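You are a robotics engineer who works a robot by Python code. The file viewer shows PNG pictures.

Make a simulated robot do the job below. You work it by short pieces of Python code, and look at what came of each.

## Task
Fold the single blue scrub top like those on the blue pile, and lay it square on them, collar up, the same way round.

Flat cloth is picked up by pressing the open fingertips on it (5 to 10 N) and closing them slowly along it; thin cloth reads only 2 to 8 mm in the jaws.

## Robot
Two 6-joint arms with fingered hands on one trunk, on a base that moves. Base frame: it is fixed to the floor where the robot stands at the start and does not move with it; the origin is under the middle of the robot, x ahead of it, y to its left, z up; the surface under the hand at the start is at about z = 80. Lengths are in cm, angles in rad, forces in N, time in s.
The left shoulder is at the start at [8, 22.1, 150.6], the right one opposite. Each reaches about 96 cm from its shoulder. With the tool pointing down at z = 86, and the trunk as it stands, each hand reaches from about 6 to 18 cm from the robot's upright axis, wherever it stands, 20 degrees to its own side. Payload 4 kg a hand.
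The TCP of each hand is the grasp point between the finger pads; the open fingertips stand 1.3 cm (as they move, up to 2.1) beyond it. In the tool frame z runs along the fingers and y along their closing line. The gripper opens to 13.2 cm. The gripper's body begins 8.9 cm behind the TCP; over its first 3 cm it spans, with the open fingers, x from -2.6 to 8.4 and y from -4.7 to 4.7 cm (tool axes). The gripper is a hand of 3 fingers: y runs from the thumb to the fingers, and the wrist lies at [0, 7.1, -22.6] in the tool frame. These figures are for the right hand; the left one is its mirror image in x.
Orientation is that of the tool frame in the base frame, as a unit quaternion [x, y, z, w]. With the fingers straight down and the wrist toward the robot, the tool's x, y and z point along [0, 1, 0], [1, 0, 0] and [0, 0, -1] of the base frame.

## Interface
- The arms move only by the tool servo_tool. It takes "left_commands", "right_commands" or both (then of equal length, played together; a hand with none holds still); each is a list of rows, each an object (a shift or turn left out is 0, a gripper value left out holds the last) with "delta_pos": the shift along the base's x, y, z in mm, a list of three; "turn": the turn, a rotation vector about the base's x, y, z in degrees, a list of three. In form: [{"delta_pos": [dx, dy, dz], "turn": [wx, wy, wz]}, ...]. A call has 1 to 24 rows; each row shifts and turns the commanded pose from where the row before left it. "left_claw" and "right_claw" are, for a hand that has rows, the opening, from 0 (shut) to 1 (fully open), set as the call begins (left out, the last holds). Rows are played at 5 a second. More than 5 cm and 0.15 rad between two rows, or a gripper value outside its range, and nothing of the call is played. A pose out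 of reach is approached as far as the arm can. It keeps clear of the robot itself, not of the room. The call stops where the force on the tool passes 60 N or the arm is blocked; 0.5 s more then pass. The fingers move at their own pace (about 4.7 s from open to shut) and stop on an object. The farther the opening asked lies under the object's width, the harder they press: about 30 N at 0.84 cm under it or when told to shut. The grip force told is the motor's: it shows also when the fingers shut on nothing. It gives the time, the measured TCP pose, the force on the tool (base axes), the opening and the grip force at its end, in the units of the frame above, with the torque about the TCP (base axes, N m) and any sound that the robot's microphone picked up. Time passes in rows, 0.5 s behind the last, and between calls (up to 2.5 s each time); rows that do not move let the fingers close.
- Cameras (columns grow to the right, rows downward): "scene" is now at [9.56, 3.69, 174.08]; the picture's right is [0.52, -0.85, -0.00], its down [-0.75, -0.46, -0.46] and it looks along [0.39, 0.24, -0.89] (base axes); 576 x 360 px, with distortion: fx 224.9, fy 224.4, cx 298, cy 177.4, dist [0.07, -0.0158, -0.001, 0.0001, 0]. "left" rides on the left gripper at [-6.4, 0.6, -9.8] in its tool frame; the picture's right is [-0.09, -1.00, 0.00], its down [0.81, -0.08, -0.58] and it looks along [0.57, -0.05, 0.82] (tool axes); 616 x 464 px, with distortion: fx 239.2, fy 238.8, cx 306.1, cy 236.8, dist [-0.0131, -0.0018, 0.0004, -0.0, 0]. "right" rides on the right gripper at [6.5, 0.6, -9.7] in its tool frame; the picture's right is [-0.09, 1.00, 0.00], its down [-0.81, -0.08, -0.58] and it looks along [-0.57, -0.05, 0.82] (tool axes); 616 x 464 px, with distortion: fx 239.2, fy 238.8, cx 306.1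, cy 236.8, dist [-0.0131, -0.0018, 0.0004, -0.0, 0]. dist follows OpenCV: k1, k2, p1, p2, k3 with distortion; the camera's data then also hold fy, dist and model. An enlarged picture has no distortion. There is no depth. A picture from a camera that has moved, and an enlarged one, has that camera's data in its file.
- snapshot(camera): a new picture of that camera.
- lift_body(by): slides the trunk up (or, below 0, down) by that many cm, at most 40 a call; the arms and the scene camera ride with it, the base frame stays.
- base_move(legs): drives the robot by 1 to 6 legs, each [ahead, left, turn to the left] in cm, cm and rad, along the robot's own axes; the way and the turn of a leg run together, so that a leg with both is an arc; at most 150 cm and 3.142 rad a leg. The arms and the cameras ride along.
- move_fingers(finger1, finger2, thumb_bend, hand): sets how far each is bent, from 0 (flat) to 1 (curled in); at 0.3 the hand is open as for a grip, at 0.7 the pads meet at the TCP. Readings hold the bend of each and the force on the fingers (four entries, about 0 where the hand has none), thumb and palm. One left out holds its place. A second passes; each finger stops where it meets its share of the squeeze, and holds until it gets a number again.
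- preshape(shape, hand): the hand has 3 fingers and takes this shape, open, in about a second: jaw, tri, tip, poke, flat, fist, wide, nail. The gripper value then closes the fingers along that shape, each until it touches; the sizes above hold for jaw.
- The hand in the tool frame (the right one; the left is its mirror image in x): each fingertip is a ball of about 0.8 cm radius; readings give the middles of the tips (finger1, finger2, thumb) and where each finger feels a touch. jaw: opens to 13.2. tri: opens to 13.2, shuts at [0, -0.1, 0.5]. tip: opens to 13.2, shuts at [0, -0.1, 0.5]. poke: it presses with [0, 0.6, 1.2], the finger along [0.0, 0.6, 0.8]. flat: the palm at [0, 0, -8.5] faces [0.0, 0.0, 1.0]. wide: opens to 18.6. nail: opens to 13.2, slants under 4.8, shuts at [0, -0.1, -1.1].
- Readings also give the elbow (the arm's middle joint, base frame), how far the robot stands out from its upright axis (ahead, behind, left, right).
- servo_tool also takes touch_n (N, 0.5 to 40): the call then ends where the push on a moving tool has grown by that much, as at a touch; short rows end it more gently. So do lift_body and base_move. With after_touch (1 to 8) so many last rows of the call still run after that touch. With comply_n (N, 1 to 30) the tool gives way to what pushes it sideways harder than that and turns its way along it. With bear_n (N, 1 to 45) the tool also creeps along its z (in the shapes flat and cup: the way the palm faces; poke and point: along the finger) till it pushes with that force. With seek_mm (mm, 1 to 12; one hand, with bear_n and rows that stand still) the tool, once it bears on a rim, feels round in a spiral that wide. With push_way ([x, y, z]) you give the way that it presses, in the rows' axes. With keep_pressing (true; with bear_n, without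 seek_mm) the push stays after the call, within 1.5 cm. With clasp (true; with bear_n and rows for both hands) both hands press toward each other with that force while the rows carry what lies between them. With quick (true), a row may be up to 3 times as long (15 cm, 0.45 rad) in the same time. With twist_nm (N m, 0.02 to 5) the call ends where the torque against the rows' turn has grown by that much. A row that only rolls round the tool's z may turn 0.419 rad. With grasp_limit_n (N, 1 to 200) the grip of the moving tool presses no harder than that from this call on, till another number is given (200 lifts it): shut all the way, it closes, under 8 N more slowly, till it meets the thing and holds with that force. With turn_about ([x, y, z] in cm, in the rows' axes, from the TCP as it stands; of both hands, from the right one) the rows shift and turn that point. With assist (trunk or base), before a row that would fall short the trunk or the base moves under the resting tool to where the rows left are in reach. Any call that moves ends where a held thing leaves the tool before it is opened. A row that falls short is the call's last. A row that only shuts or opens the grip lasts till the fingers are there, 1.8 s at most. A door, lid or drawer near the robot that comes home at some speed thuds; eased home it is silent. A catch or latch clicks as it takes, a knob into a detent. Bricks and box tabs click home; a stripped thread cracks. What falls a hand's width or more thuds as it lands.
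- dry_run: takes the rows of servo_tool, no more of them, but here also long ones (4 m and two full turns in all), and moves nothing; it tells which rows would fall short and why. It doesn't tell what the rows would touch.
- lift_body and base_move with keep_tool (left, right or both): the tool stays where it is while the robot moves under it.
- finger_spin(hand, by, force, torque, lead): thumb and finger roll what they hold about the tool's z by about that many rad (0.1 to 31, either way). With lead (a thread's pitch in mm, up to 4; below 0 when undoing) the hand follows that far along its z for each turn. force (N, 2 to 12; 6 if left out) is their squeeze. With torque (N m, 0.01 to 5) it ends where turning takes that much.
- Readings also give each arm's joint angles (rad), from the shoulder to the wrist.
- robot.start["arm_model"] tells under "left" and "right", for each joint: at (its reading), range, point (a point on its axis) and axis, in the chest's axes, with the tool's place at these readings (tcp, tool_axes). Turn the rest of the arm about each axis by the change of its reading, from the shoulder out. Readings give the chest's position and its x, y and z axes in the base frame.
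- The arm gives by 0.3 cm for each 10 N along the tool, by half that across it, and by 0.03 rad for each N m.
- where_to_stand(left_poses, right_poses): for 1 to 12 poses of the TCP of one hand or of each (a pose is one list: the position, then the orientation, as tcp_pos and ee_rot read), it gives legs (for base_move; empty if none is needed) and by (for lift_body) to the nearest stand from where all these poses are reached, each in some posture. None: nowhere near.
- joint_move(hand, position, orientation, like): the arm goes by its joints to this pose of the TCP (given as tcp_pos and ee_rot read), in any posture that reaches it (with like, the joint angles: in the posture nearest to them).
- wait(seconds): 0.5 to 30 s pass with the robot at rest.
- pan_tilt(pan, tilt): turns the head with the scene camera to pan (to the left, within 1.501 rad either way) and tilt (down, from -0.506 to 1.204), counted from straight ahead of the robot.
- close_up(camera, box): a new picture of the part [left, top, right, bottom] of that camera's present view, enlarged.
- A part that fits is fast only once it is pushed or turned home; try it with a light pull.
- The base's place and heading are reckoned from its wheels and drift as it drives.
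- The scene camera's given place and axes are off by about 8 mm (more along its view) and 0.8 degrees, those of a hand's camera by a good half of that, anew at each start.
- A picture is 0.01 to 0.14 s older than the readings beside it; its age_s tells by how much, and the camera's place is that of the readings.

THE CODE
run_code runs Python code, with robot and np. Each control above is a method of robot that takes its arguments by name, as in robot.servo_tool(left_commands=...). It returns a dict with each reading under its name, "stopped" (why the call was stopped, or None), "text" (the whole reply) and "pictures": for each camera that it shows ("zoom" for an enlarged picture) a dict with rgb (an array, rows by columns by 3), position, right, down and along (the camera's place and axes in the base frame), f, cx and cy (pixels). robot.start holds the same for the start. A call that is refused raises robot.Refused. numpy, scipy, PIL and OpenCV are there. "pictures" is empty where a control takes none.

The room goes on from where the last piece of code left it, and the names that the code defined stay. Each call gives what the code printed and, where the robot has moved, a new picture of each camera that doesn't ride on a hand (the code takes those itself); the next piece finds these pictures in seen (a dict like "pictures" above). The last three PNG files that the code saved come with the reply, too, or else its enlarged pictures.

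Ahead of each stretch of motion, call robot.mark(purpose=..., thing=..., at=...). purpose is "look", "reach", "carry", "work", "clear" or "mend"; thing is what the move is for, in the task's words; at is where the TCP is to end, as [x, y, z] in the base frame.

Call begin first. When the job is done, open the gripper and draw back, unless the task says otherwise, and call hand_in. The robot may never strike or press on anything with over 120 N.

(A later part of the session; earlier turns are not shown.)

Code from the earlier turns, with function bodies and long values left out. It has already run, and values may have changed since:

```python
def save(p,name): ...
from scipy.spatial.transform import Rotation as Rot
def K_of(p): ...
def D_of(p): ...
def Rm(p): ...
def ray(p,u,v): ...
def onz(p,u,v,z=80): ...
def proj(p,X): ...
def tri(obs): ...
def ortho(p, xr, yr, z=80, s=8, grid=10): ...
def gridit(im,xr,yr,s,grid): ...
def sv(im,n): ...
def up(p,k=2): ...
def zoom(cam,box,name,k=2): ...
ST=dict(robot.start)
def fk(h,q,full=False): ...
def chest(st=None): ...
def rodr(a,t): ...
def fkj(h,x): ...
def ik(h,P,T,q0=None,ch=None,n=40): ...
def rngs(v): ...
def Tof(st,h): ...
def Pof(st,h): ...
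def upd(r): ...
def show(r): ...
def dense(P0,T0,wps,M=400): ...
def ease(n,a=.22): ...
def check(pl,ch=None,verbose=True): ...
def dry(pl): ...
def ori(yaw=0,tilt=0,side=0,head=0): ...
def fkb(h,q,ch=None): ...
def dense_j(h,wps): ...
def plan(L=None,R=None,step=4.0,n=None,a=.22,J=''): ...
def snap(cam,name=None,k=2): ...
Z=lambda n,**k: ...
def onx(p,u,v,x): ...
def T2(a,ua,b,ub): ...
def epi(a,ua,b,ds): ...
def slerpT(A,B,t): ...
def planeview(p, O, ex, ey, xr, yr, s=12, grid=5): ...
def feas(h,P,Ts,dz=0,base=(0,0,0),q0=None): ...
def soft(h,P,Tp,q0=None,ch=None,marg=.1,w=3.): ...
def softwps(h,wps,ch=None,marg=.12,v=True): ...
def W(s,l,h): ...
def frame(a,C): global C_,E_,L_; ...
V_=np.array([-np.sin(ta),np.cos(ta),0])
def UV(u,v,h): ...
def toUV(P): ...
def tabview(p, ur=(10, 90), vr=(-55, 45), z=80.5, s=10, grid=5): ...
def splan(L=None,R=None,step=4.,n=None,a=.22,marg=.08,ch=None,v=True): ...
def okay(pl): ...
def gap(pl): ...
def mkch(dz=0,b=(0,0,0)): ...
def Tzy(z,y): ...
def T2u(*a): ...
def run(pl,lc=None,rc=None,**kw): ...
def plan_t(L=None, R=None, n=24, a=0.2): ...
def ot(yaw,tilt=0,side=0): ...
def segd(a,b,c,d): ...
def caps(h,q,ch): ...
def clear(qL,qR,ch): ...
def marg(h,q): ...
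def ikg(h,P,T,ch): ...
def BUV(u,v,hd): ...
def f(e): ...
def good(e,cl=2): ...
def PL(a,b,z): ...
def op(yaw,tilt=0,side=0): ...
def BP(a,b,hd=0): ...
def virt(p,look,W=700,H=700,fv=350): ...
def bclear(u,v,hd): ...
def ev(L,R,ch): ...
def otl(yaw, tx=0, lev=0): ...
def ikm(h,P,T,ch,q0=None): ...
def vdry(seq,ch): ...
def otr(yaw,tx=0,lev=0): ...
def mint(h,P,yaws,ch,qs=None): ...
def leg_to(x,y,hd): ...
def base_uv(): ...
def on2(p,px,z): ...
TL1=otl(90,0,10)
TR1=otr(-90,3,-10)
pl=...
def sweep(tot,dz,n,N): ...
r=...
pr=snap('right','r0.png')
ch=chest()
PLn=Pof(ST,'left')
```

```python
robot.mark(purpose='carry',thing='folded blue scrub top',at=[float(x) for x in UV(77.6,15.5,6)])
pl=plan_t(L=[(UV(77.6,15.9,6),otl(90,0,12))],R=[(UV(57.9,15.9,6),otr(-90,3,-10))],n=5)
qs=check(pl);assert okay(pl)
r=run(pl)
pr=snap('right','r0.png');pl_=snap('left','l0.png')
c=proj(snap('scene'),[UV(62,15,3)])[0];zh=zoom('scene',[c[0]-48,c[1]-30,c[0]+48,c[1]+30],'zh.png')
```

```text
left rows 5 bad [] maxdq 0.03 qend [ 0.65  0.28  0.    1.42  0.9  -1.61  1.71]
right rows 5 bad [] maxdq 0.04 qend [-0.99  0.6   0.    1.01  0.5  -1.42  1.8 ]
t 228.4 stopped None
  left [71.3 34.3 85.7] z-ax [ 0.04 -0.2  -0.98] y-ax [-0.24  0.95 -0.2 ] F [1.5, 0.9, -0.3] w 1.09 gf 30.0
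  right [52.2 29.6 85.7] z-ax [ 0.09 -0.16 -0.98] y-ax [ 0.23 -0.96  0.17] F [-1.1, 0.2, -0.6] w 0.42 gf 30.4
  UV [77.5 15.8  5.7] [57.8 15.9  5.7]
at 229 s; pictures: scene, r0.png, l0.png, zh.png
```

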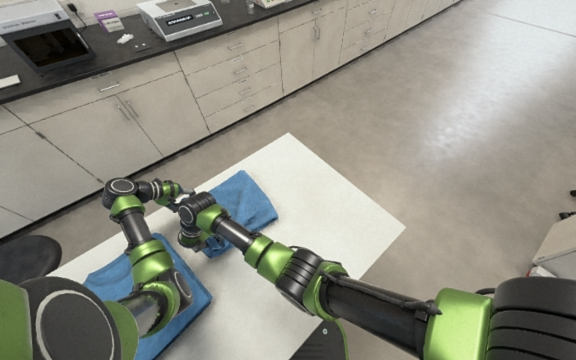

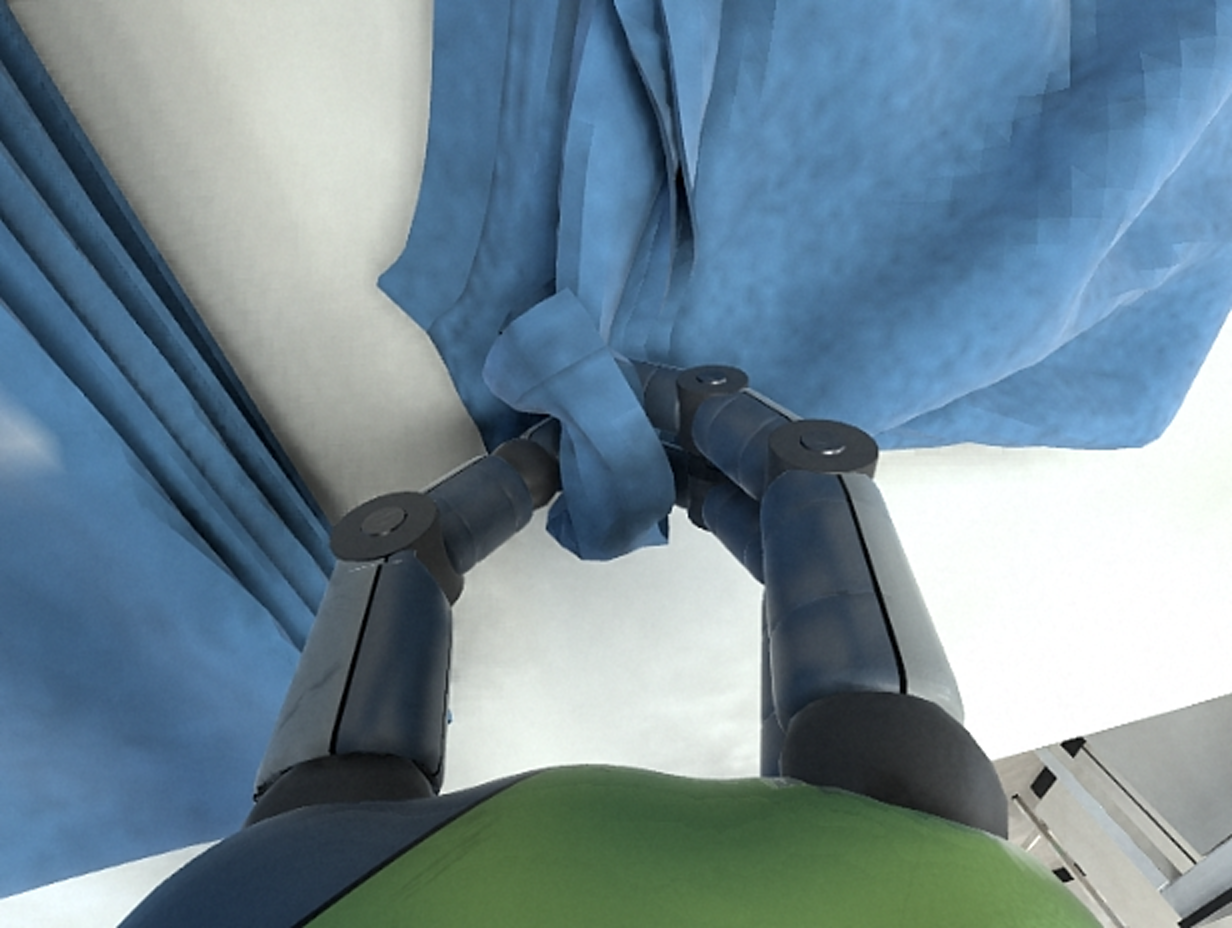

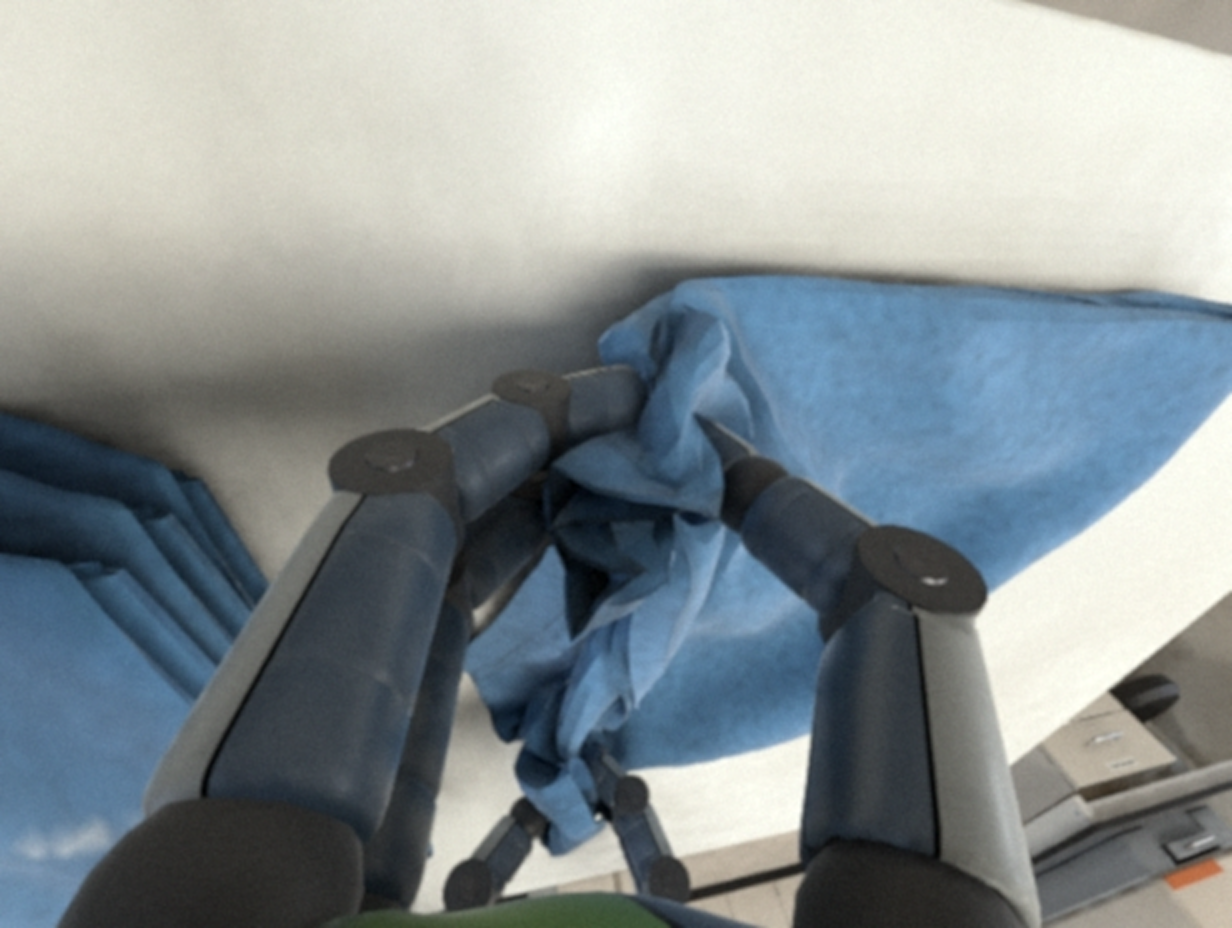

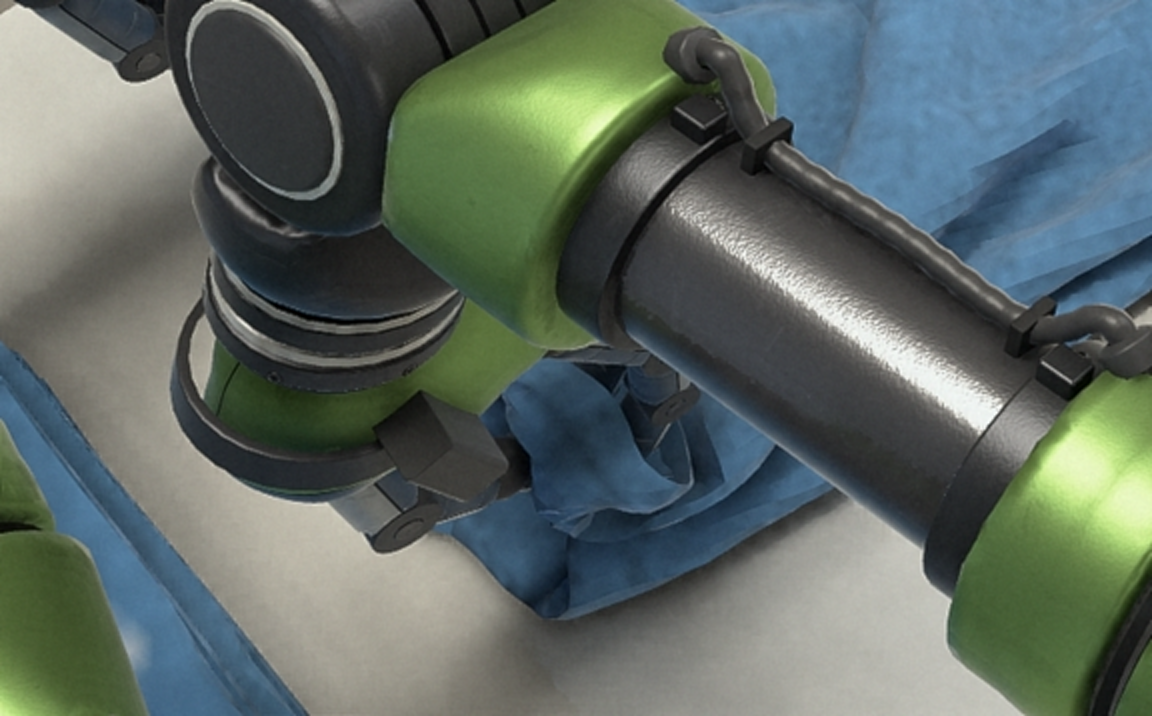

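```python
print('R edge pts',[on2(pr,px,80.4) for px in[(378,285),(428,330),(487,452)]],'corner',on2(zh,(548,618),80.5),T2u(pr,(378,285),pl_,(468,672)))
ch=chest();PLn=Pof(ST,'left')
for lv,vv in[(20,18.2),(26,15.8)]:
  for yr in(-90,-80):
    for dzL,yl,tl,lvL in[(0,90,0,12),(0,90,0,22),(0,80,-5,25),(0,90,-8,30),(0,90,0,35)]:
        e=ev((PLn+[0,0,dzL],otl(yl,tl,lvL)),(UV(57.8,vv,2.2),otr(yr,0,-lv)),ch);print(lv,yr,(yl,tl,lvL),f(e),e['qR'][3])
```

```text
R edge pts [array([61.9, 21.3]), array([60.5, 20.4]), array([56.1, 19.7])] corner [56.6 19.7] (array([62.1, 20.8,  1.4]), 0.25)
20 -90 (90, 0, 12) eL0.0 eR0.0 mL0.41 mR0.56 cl-1.4 0.59
20 -90 (90, 0, 22) eL0.0 eR0.0 mL0.40 mR0.56 cl-0.1 0.59
20 -90 (80, -5, 25) eL0.0 eR0.0 mL0.24 mR0.56 cl-0.0 0.59
20 -90 (90, -8, 30) eL0.0 eR0.0 mL0.35 mR0.56 cl0.6 0.59
20 -90 (90, 0, 35) eL0.0 eR0.0 mL0.37 mR0.56 cl1.3 0.59
20 -80 (90, 0, 12) eL0.0 eR0.0 mL0.41 mR0.58 cl-1.6 0.62
20 -80 (90, 0, 22) eL0.0 eR0.0 mL0.40 mR0.58 cl-0.3 0.62
20 -80 (80, -5, 25) eL0.0 eR0.0 mL0.24 mR0.58 cl0.1 0.62
20 -80 (90, -8, 30) eL0.0 eR0.0 mL0.35 mR0.58 cl0.6 0.62
20 -80 (90, 0, 35) eL0.0 eR0.0 mL0.37 mR0.58 cl1.2 0.62
26 -90 (90, 0, 12) eL0.0 eR0.0 mL0.41 mR0.54 cl-0.7 0.57
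26 -90 (90, 0, 22) eL0.0 eR0.0 mL0.40 mR0.54 cl0.6 0.57
26 -90 (80, -5, 25) eL0.0 eR0.0 mL0.24 mR0.54 cl0.6 0.57
26 -90 (90, -8, 30) eL0.0 eR0.0 mL0.35 mR0.54 cl1.3 0.57
26 -90 (90, 0, 35) eL0.0 eR0.0 mL0.37 mR0.54 cl2.0 0.57
26 -80 (90, 0, 12) eL0.0 eR0.0 mL0.41 mR0.61 cl-0.9 0.64
26 -80 (90, 0, 22) eL0.0 eR0.0 mL0.40 mR0.61 cl0.4 0.64
26 -80 (80, -5, 25) eL0.0 eR0.0 mL0.24 mR0.61 cl0.7 0.64
26 -80 (90, -8, 30) eL0.0 eR0.0 mL0.35 mR0.61 cl1.3 0.64
26 -80 (90, 0, 35) eL0.0 eR0.0 mL0.37 mR0.61 cl1.9 0.64
at 229 s; pictures: none, as the robot has not moved
```

```python
robot.mark(purpose='mend',thing='near shoulder of the folded scrub top, missed by the first pinch',at=[float(x) for x in UV(59,18.2,2.5)])
pl=plan_t(L=[(UV(77.4,15.8,6.5),otl(90,0,26))],R=[(UV(58.8,15.8,3.9),otr(-88,0,-20))],n=5)
qs=check(pl);assert okay(pl);r=run(pl)
pl=plan_t(R=[(UV(58.9,18.2,4.0),None)],n=9,a=.1)
assert okay(pl);r=run(pl,rc=.39)
pl=plan_t(R=[(UV(58.9,18.2,2.6),None)],n=3)
r=run(pl,touch_n=6)
r=robot.servo_tool(right_commands=Z(3),bear_n=5);show(r)
h='right';P=Pof(ST,h);T=Tof(ST,h);print(h,toUV(P).round(1),[toUV(P+T@np.array(t)).round(2) for t in ST[h+'_fingertips']],r.get(h+'_finger forces'),r.get(h+'_touch'))
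pr=snap('right','r0.png');pl_=snap('left','l0.png');zr=zoom('right',[190,120,390,290],'zr.png')
```

```text
left rows 5 bad [] maxdq 0.06 qend [ 0.75  0.27  0.    1.35  1.15 -1.62  1.61]
right rows 5 bad [] maxdq 0.08 qend [-1.04  0.75  0.    0.69  0.35 -1.35  1.8 ]
t 230.8 stopped None
  left [71.2 34.3 86.5] z-ax [ 0.11 -0.43 -0.9 ] y-ax [-0.22  0.87 -0.44] F [2.2, 0.8, -0.6] w 1.09 gf 29.6
  right [53.2 29.7 83.9] z-ax [ 0.1  -0.32 -0.94] y-ax [ 0.26 -0.9   0.34] F [-1.6, 0.6, 0.6] w 0.44 gf 30.1
  UV [77.4 15.8  6.5] [58.8 15.8  3.9]
t 233.5 stopped None
  left [71.2 34.3 86.5] z-ax [ 0.11 -0.43 -0.9 ] y-ax [-0.22  0.87 -0.44] F [1.9, 1.0, -0.6] w 1.09 gf 30.3
  right [52.7 32.2 84. ] z-ax [ 0.1  -0.32 -0.94] y-ax [ 0.26 -0.9   0.34] F [-0.5, 0.2, 0.0] w 5.2 gf 0.1
  UV [77.4 15.8  6.5] [59.  18.3  4. ]
t 234.9 stopped None
  left [71.2 34.3 86.5] z-ax [ 0.11 -0.43 -0.9 ] y-ax [-0.22  0.87 -0.44] F [2.2, 1.1, -0.6] w 1.09 gf 30.1
  right [52.6 32.  82.6] z-ax [ 0.1  -0.32 -0.94] y-ax [ 0.26 -0.9   0.34] F [-1.6, 0.3, 0.8] w 5.2 gf 0.1
  UV [77.4 15.8  6.5] [58.9 18.2  2.6]
t 236.3 stopped None
  left [71.2 34.3 86.5] z-ax [ 0.11 -0.43 -0.9 ] y-ax [-0.22  0.87 -0.44] F [2.1, 0.7, -0.4] w 1.09 gf 29.9
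  right [52.6 32.1 82.6] z-ax [ 0.1  -0.32 -0.94] y-ax [ 0.26 -0.91  0.33] F [-2.5, 0.0, 4.6] w 5.1 gf 0.1
right [58.9 18.2  2.6] [array([60.18, 14.88,  3.2 ]), array([57.86, 14.8 ,  3.25]), array([58.81, 21.22,  0.99])] [0.1, 0.0, 0.0, 0.0, 4.2, 0.0] [None, None, [-0.22, -3.73, 1.44]]
at 237 s; pictures: scene, r0.png, l0.png, zr.png
```

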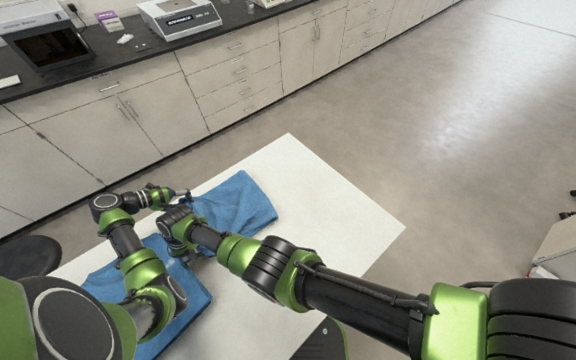

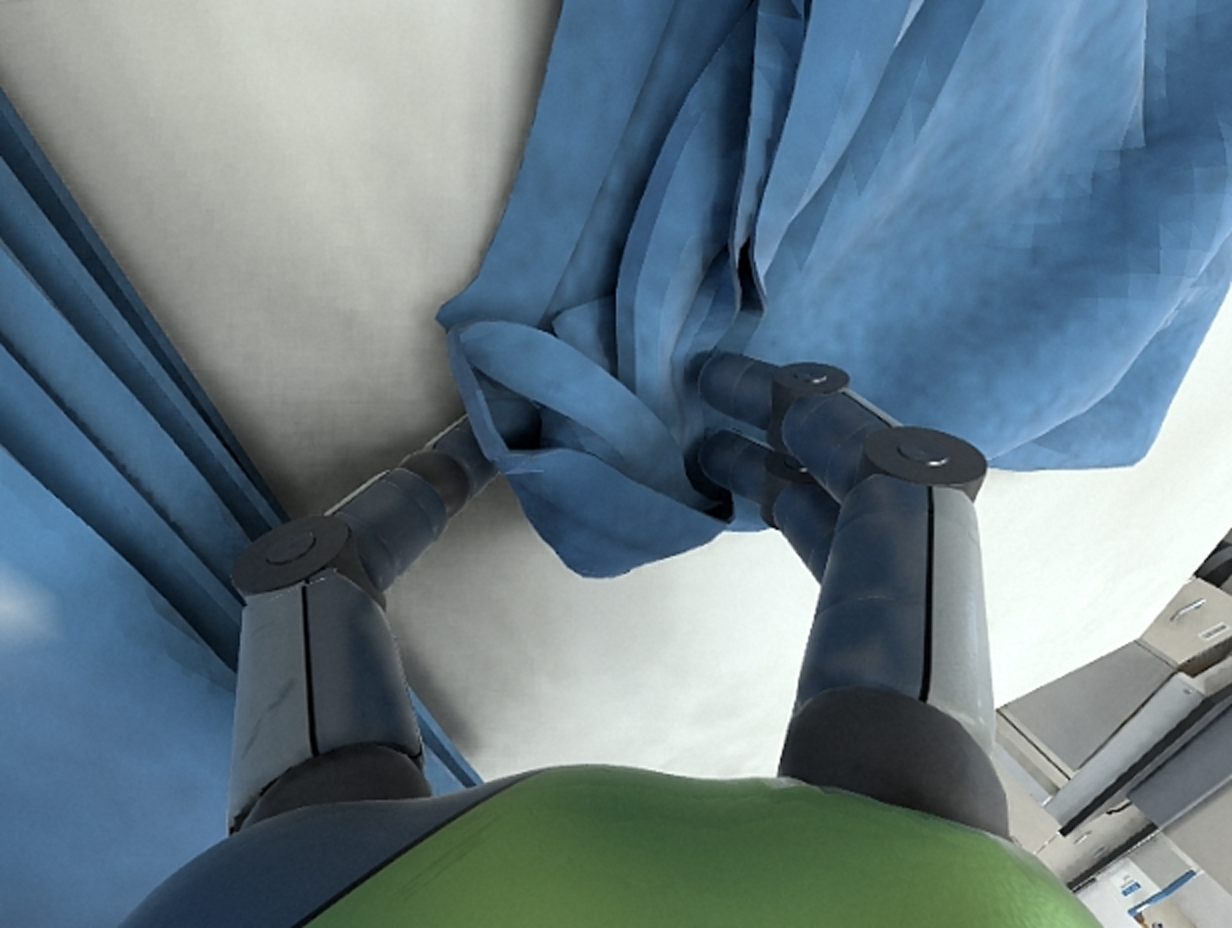

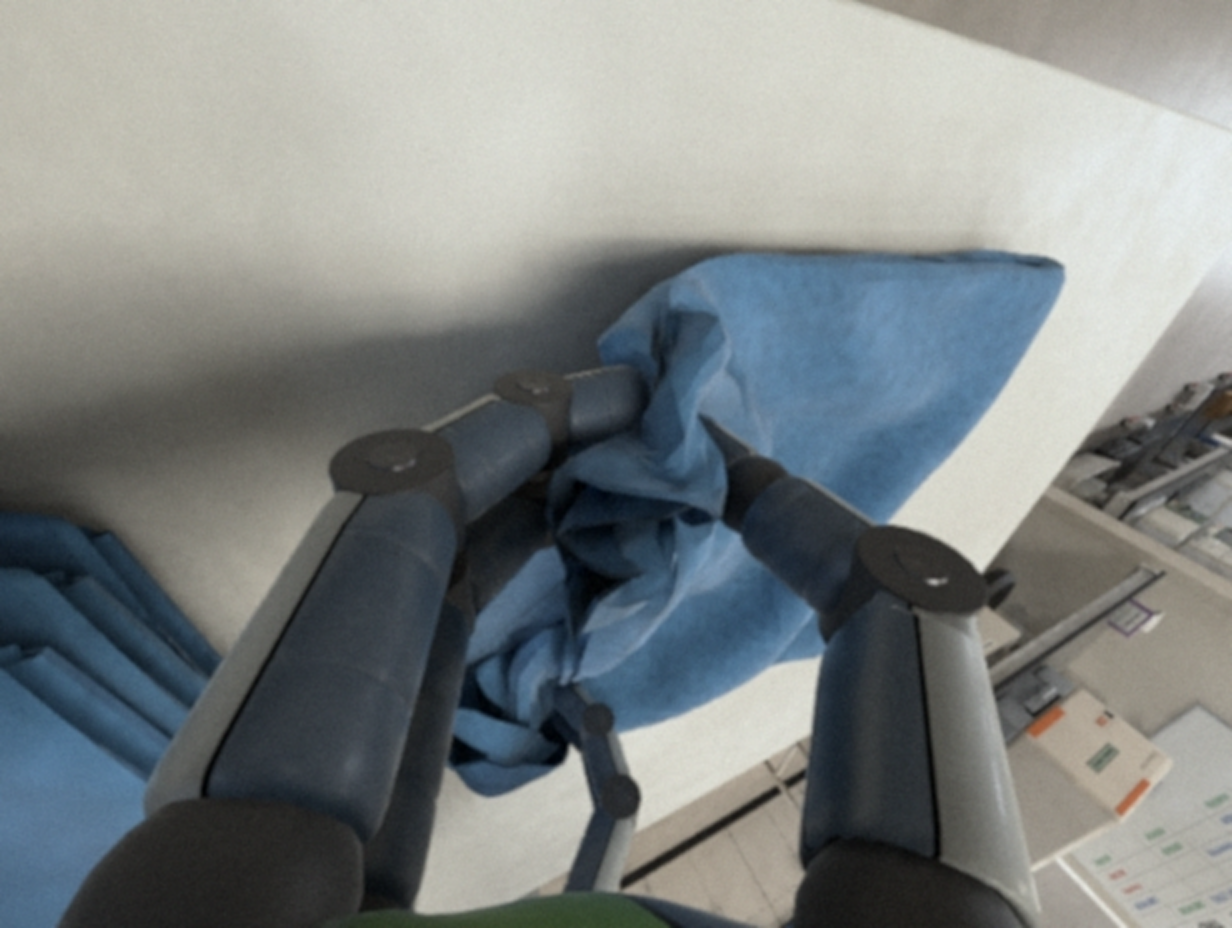

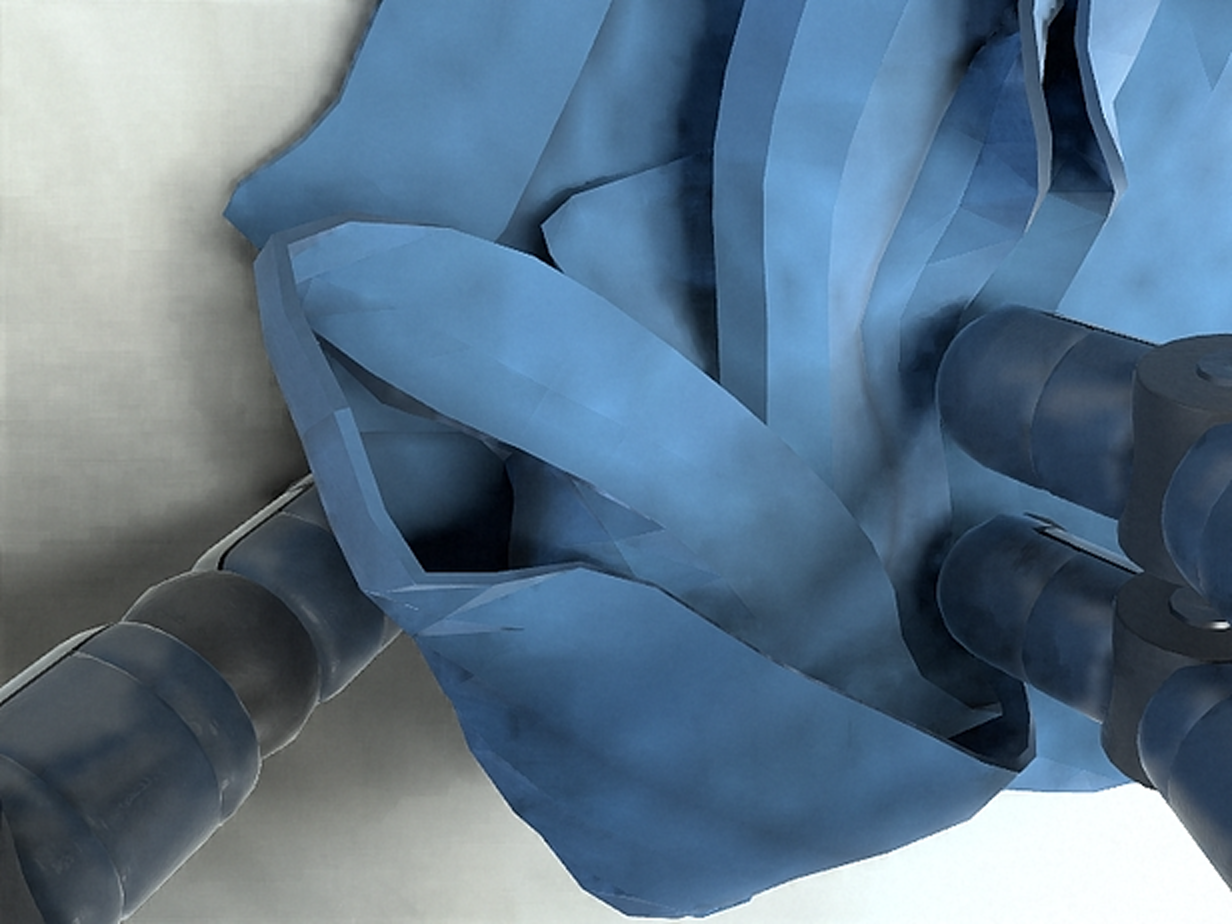

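```python
rv=np.degrees(Rot.from_matrix(otr(-88,0,-25)@Tof(ST,'right').T).as_rotvec())
rows=sweep(2.4,-.75,9,11)
for x in rows[:9]: x['turn']=[float(a) for a in rv/9]
print(robot.dry_run(right_commands=rows)['text'][:120])
r=robot.servo_tool(right_commands=rows,right_claw=0,bear_n=7);show(r)
h='right';P=Pof(ST,h);T=Tof(ST,h);print(h,toUV(P).round(1),[toUV(P+T@np.array(t)).round(2) for t in ST[h+'_fingertips']],r.get(h+'_finger forces'),r.get(h+'_touch'))
pr=snap('right','r0.png');pl_=snap('left','l0.png');zr=zoom('right',[190,120,390,290],'zr.png')
```

```text
every row is in reach
right fingertips at the last pose, as now bent (base frame): [[55.3, 26.8, 82.7], [53.0, 26.1, 82.
t 239.1 stopped None
  left [71.2 34.3 86.5] z-ax [ 0.11 -0.43 -0.9 ] y-ax [-0.22  0.87 -0.44] F [1.4, 0.9, -0.7] w 1.09 gf 29.5
  right [53.4 29.8 82. ] z-ax [ 0.12 -0.41 -0.9 ] y-ax [ 0.25 -0.87  0.43] F [-0.8, 0.9, 4.9] w 0.31 gf 30.0
right [59.1 15.8  2. ] [array([60.24, 14.76,  1.9 ]), array([57.88, 14.73,  1.97]), array([59.03, 16.65,  1.31])] [0.1, 0.0, 0.0, 0.1, 0.0, 0.0] None
at 242 s; pictures: scene, r0.png, l0.png, zr.png
```

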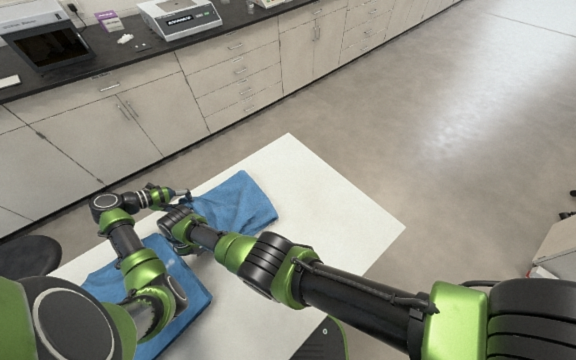

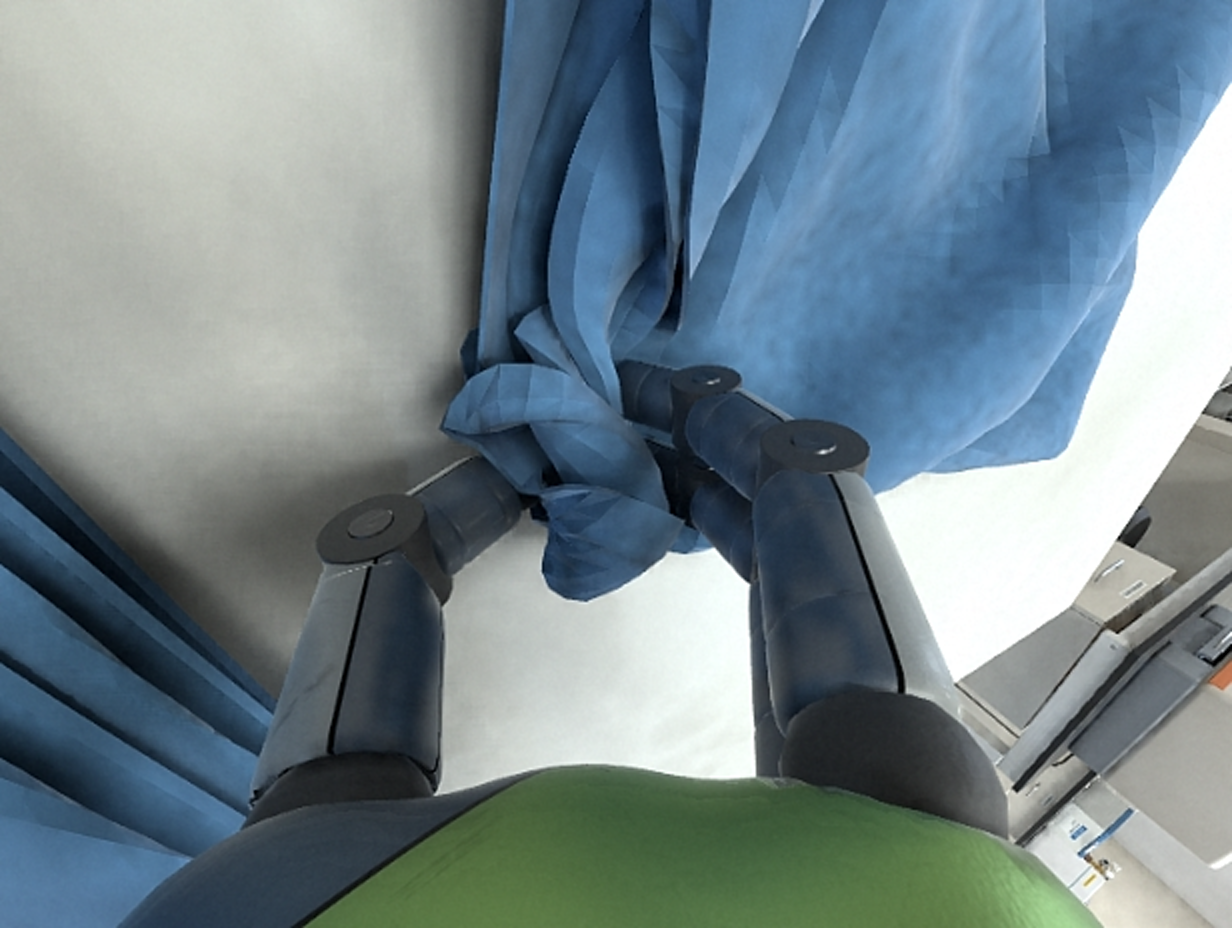

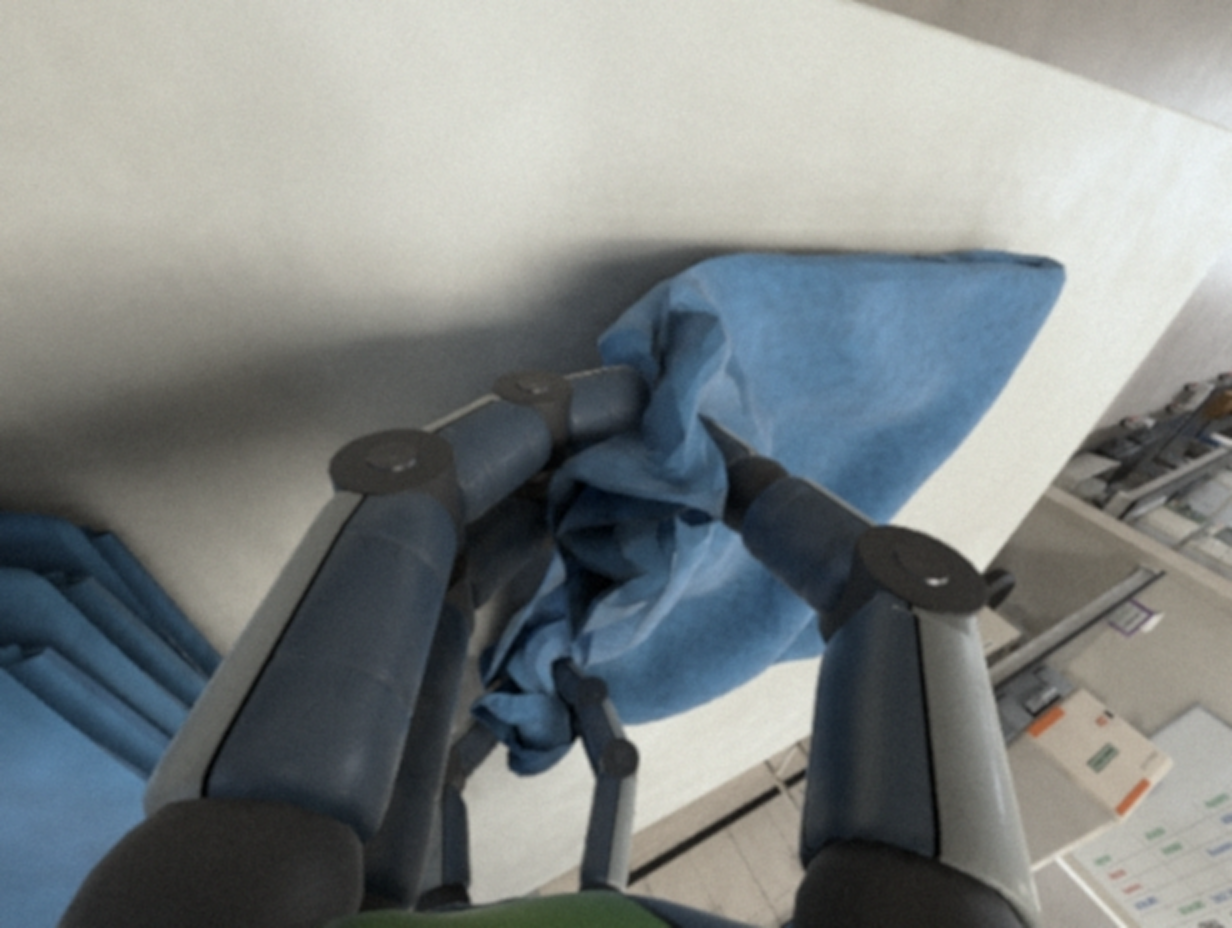

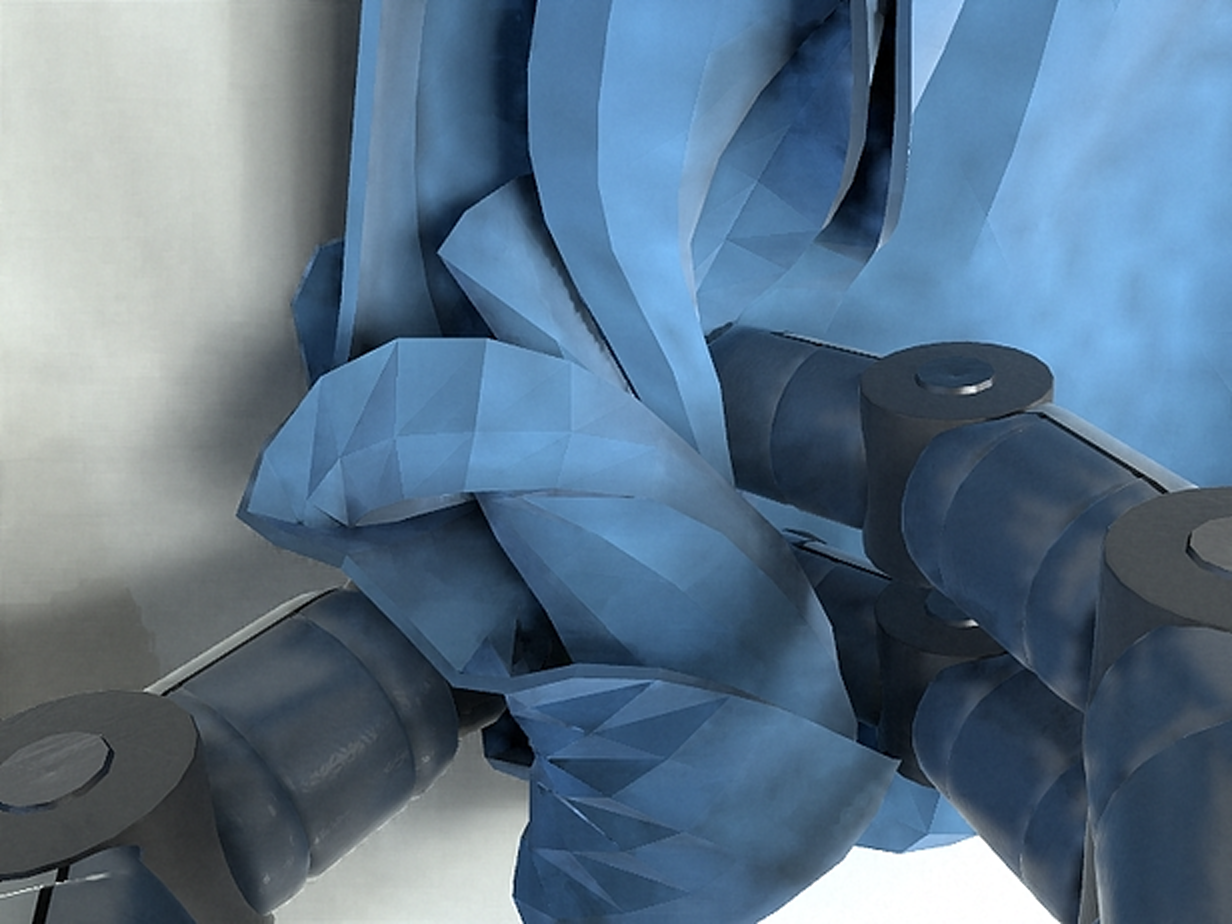

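```python
robot.mark(purpose='carry',thing='folded blue scrub top to the blue pile',at=[float(x) for x in PL(29,9.5,88)])
pl=plan_t(L=[(UV(77.2,15,8),otl(90,0,24)),(UV(76.5,12.5,12),otl(92,3,20))],R=[(UV(58.6,15,7),otr(-88,2,-22)),(UV(57.8,12.5,12),otr(-88,8,-18))],n=7)
qs=check(pl);gap(pl);assert okay(pl);r=run(pl)
pr=snap('right','r0.png');pl_=snap('left','l0.png')
c=proj(snap('scene'),[UV(64,8,6)])[0];zh=zoom('scene',[c[0]-64,c[1]-40,c[0]+64,c[1]+40],'zh.png')
```

```text
left rows 7 bad [] maxdq 0.07 qend [ 0.64  0.22  0.    1.63  1.03 -1.59  1.82]
right rows 7 bad [] maxdq 0.18 qend [-0.99  0.53  0.    1.3   0.34 -1.6   1.84]
[18.9 18.8 18.7 18.6 18.6 18.7 18.7 18.7]
t 244.3 stopped None
  left [71.1 30.9 92. ] z-ax [ 0.14 -0.32 -0.94] y-ax [-0.24  0.91 -0.34] F [2.1, 1.2, -0.8] w 1.09 gf 30.2
  right [52.8 26.2 91.8] z-ax [ 0.21 -0.26 -0.94] y-ax [ 0.23 -0.93  0.3 ] F [-1.5, 0.7, -0.3] w 0.31 gf 30.2
  UV [76.5 12.5 12. ] [57.6 12.4 11.8]
at 247 s; pictures: scene, r0.png, l0.png, zh.png
```

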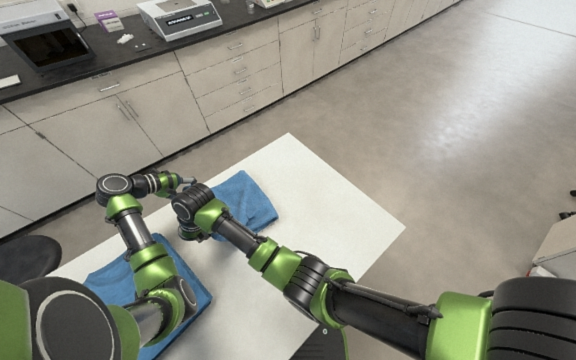

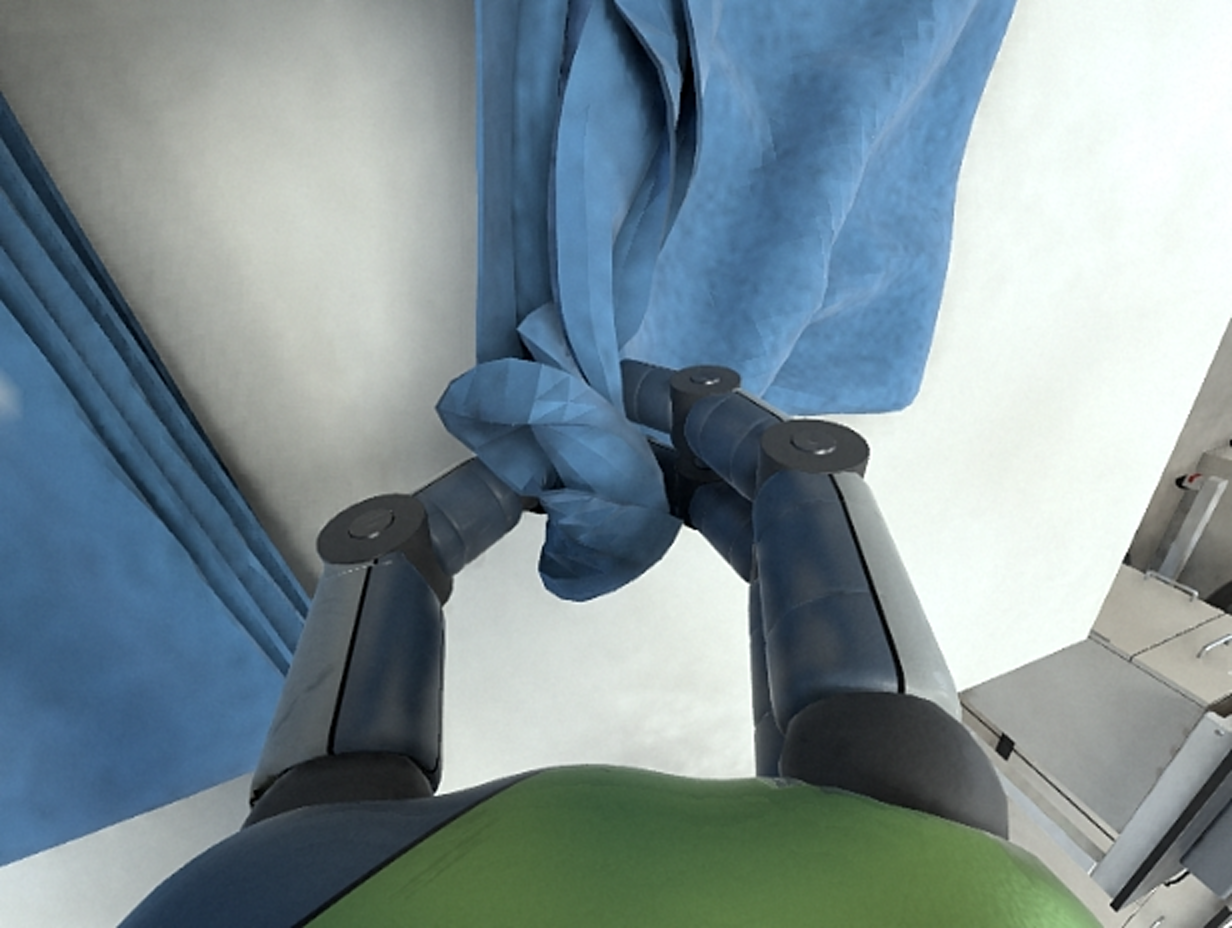

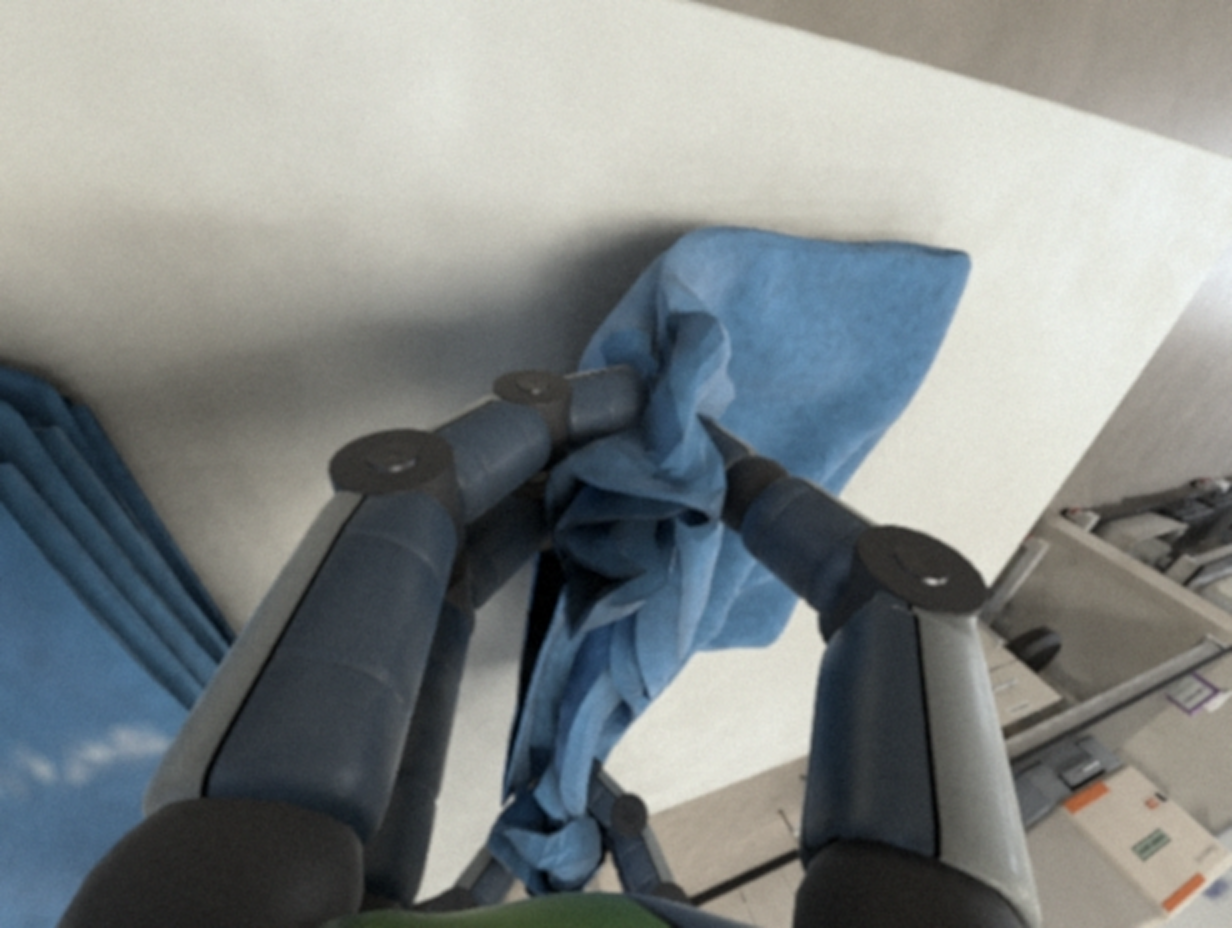

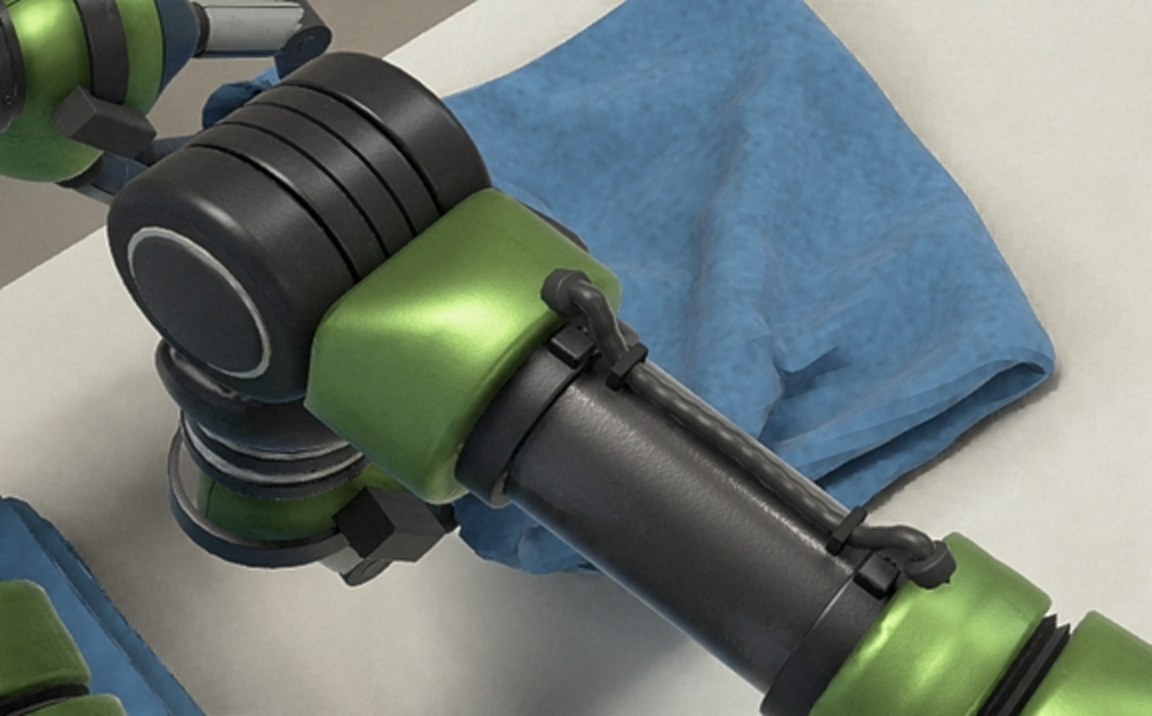

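```python
def mint(h,P,yaws,ch):
    for t in range(-10,80,5):
        for y in yaws:
            q,E=ikm(h,P,op(y,t),ch)
            if E<.1 and marg(h,q)>.08 and q[3]>.3 and abs(q[4])<1.6 and q[5]<0: return '%d/%d'%(y,t)
    return '-'
for a0,b0,hd in[(-31,0,0),(-32,-8,0),(-32,-8,8),(-33,-14,8),(-32,-14,18),(-35,-8,0)]:
  print((a0,b0,hd),np.round(BP(a0,b0,hd),1),toUV(np.r_[BP(a0,b0,hd)[:2],0])[:2].round(1),bclear(*toUV(np.r_[BP(a0,b0,hd)[:2],0])[:2],hd+6.6)[0])
  for dz in(4,8,12):
    ch=mkch(dz,BP(a0,b0,hd))
    print('   dz',dz,[(mint('left',PL(a,9.3,z),(175,165,155),ch),mint('right',PL(a,-9.3,z),(0,-15),ch)) for a,z in[(1,117),(3,111),(15,99),(29,88),(35,88)]])
```

```text
(-31, 0, 0) [ 2.5 37.1 20.8] [11.5 35.3] 9.6
   dz 4 [('175/50', '-'), ('175/-10', '0/55'), ('175/-10', '-15/30'), ('155/-10', '0/10'), ('155/-10', '0/25')]
   dz 8 [('175/40', '0/70'), ('175/-10', '-15/40'), ('175/-10', '-15/25'), ('155/-10', '-15/15'), ('175/0', '-15/30')]
   dz 12 [('175/-10', '0/45'), ('175/-10', '-15/35'), ('175/-10', '-15/20'), ('175/-10', '-15/25'), ('-', '-15/50')]
(-32, -8, 0) [ 4.4 29.3 20.8] [11.5 27.3] 9.7
   dz 4 [('-', '0/70'), ('155/-10', '-15/45'), ('155/-10', '-15/30'), ('165/-10', '-15/15'), ('165/-10', '-15/30')]
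   dz 8 [('175/45', '-15/50'), ('155/-10', '-15/40'), ('155/-10', '-15/20'), ('165/-10', '0/25'), ('165/0', '-15/45')]
   dz 12 [('155/-10', '-15/45'), ('155/-10', '-15/35'), ('155/-10', '-15/10'), ('165/-10', '0/40'), ('-', '-')]
(-32, -8, 8) [ 4.4 29.3 28.8] [11.5 27.3] 7.8
   dz 4 [('-', '0/70'), ('155/-10', '-15/45'), ('155/-10', '-15/30'), ('165/-10', '0/10'), ('165/0', '-15/20')]
   dz 8 [('175/40', '0/60'), ('155/-10', '-15/40'), ('155/-10', '-15/20'), ('165/-10', '-15/15'), ('165/10', '-15/30')]
   dz 12 [('155/-10', '-15/40'), ('155/-10', '-15/30'), ('155/-10', '-15/15'), ('165/0', '-15/25'), ('-', '-')]
(-33, -14, 8) [ 5.6 23.3 28.8] [11.2 21.2] 8.1
   dz 4 [('155/55', '-15/60'), ('165/-10', '-15/45'), ('165/-10', '-15/25'), ('165/-10', '-15/15'), ('175/0', '-15/30')]
   dz 8 [('165/-10', '-15/50'), ('165/-10', '-15/40'), ('165/-10', '-15/20'), ('165/-5', '-15/25'), ('175/15', '-15/45')]
   dz 12 [('165/-10', '-15/45'), ('165/-10', '-15/30'), ('165/-10', '-15/10'), ('175/5', '-15/40'), ('-', '-')]
(-32, -14, 18) [ 6.6 23.6 38.8] [12.2 21.3] 4.7
   dz 4 [('155/-5', '-15/65'), ('165/-10', '-15/45'), ('165/-10', '-15/25'), ('165/-10', '0/5'), ('175/10', '-15/15')]
   dz 8 [('165/-10', '-15/50'), ('165/-10', '-15/35'), ('165/-10', '-15/20'), ('175/0', '-15/10'), ('-', '-15/25')]
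   dz 12 [('165/-10', '-15/40'), ('165/-10', '-15/30'), ('165/-10', '-15/10'), ('-', '-15/20'), ('-', '-15/40')]
(-35, -8, 0) [ 1.6 28.2 20.8] [ 8.5 26.9] 12.7
   dz 4 [('-', '-15/60'), ('155/-10', '-15/50'), ('155/-10', '-15/30'), ('165/-10', '0/25'), ('165/0', '-15/40')]
   dz 8 [('155/-10', '-15/50'), ('155/-10', '-15/40'), ('155/-10', '-15/20'), ('165/-10', '0/35'), ('165/10', '-')]
   dz 12 [('155/-10', '-15/45'), ('155/-10', '-15/35'), ('155/-10', '-15/10'), ('165/0', '-'), ('-', '-')]
at 247 s; pictures: none, as the robot has not moved
```

```python
r=robot.lift_body(by=22);show(r);print(toUV(Pof(ST,'left')),toUV(Pof(ST,'right')),ST['chest position'])
pr=snap('right','r0.png');pl_=snap('left','l0.png')
c=proj(snap('scene'),[UV(66,12,18)])[0];zh=zoom('scene',[c[0]-72,c[1]-45,c[0]+72,c[1]+45],'zh.png')
```

```text
t 249.7 stopped None
  left [ 71.2  30.9 110. ] z-ax [ 0.14 -0.32 -0.94] y-ax [-0.24  0.91 -0.34] F [1.9, 0.8, -1.2] w 1.07 gf 30.3
  right [ 52.9  26.2 109.8] z-ax [ 0.21 -0.26 -0.94] y-ax [ 0.23 -0.92  0.31] F [-1.0, 0.6, -1.1] w 0.31 gf 29.7
[76.59247745 12.52396495 29.98      ] [57.67426994 12.40098332 29.77      ] [4.42, 20.46, 158.67]
at 251 s; pictures: scene, r0.png, l0.png, zh.png
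```

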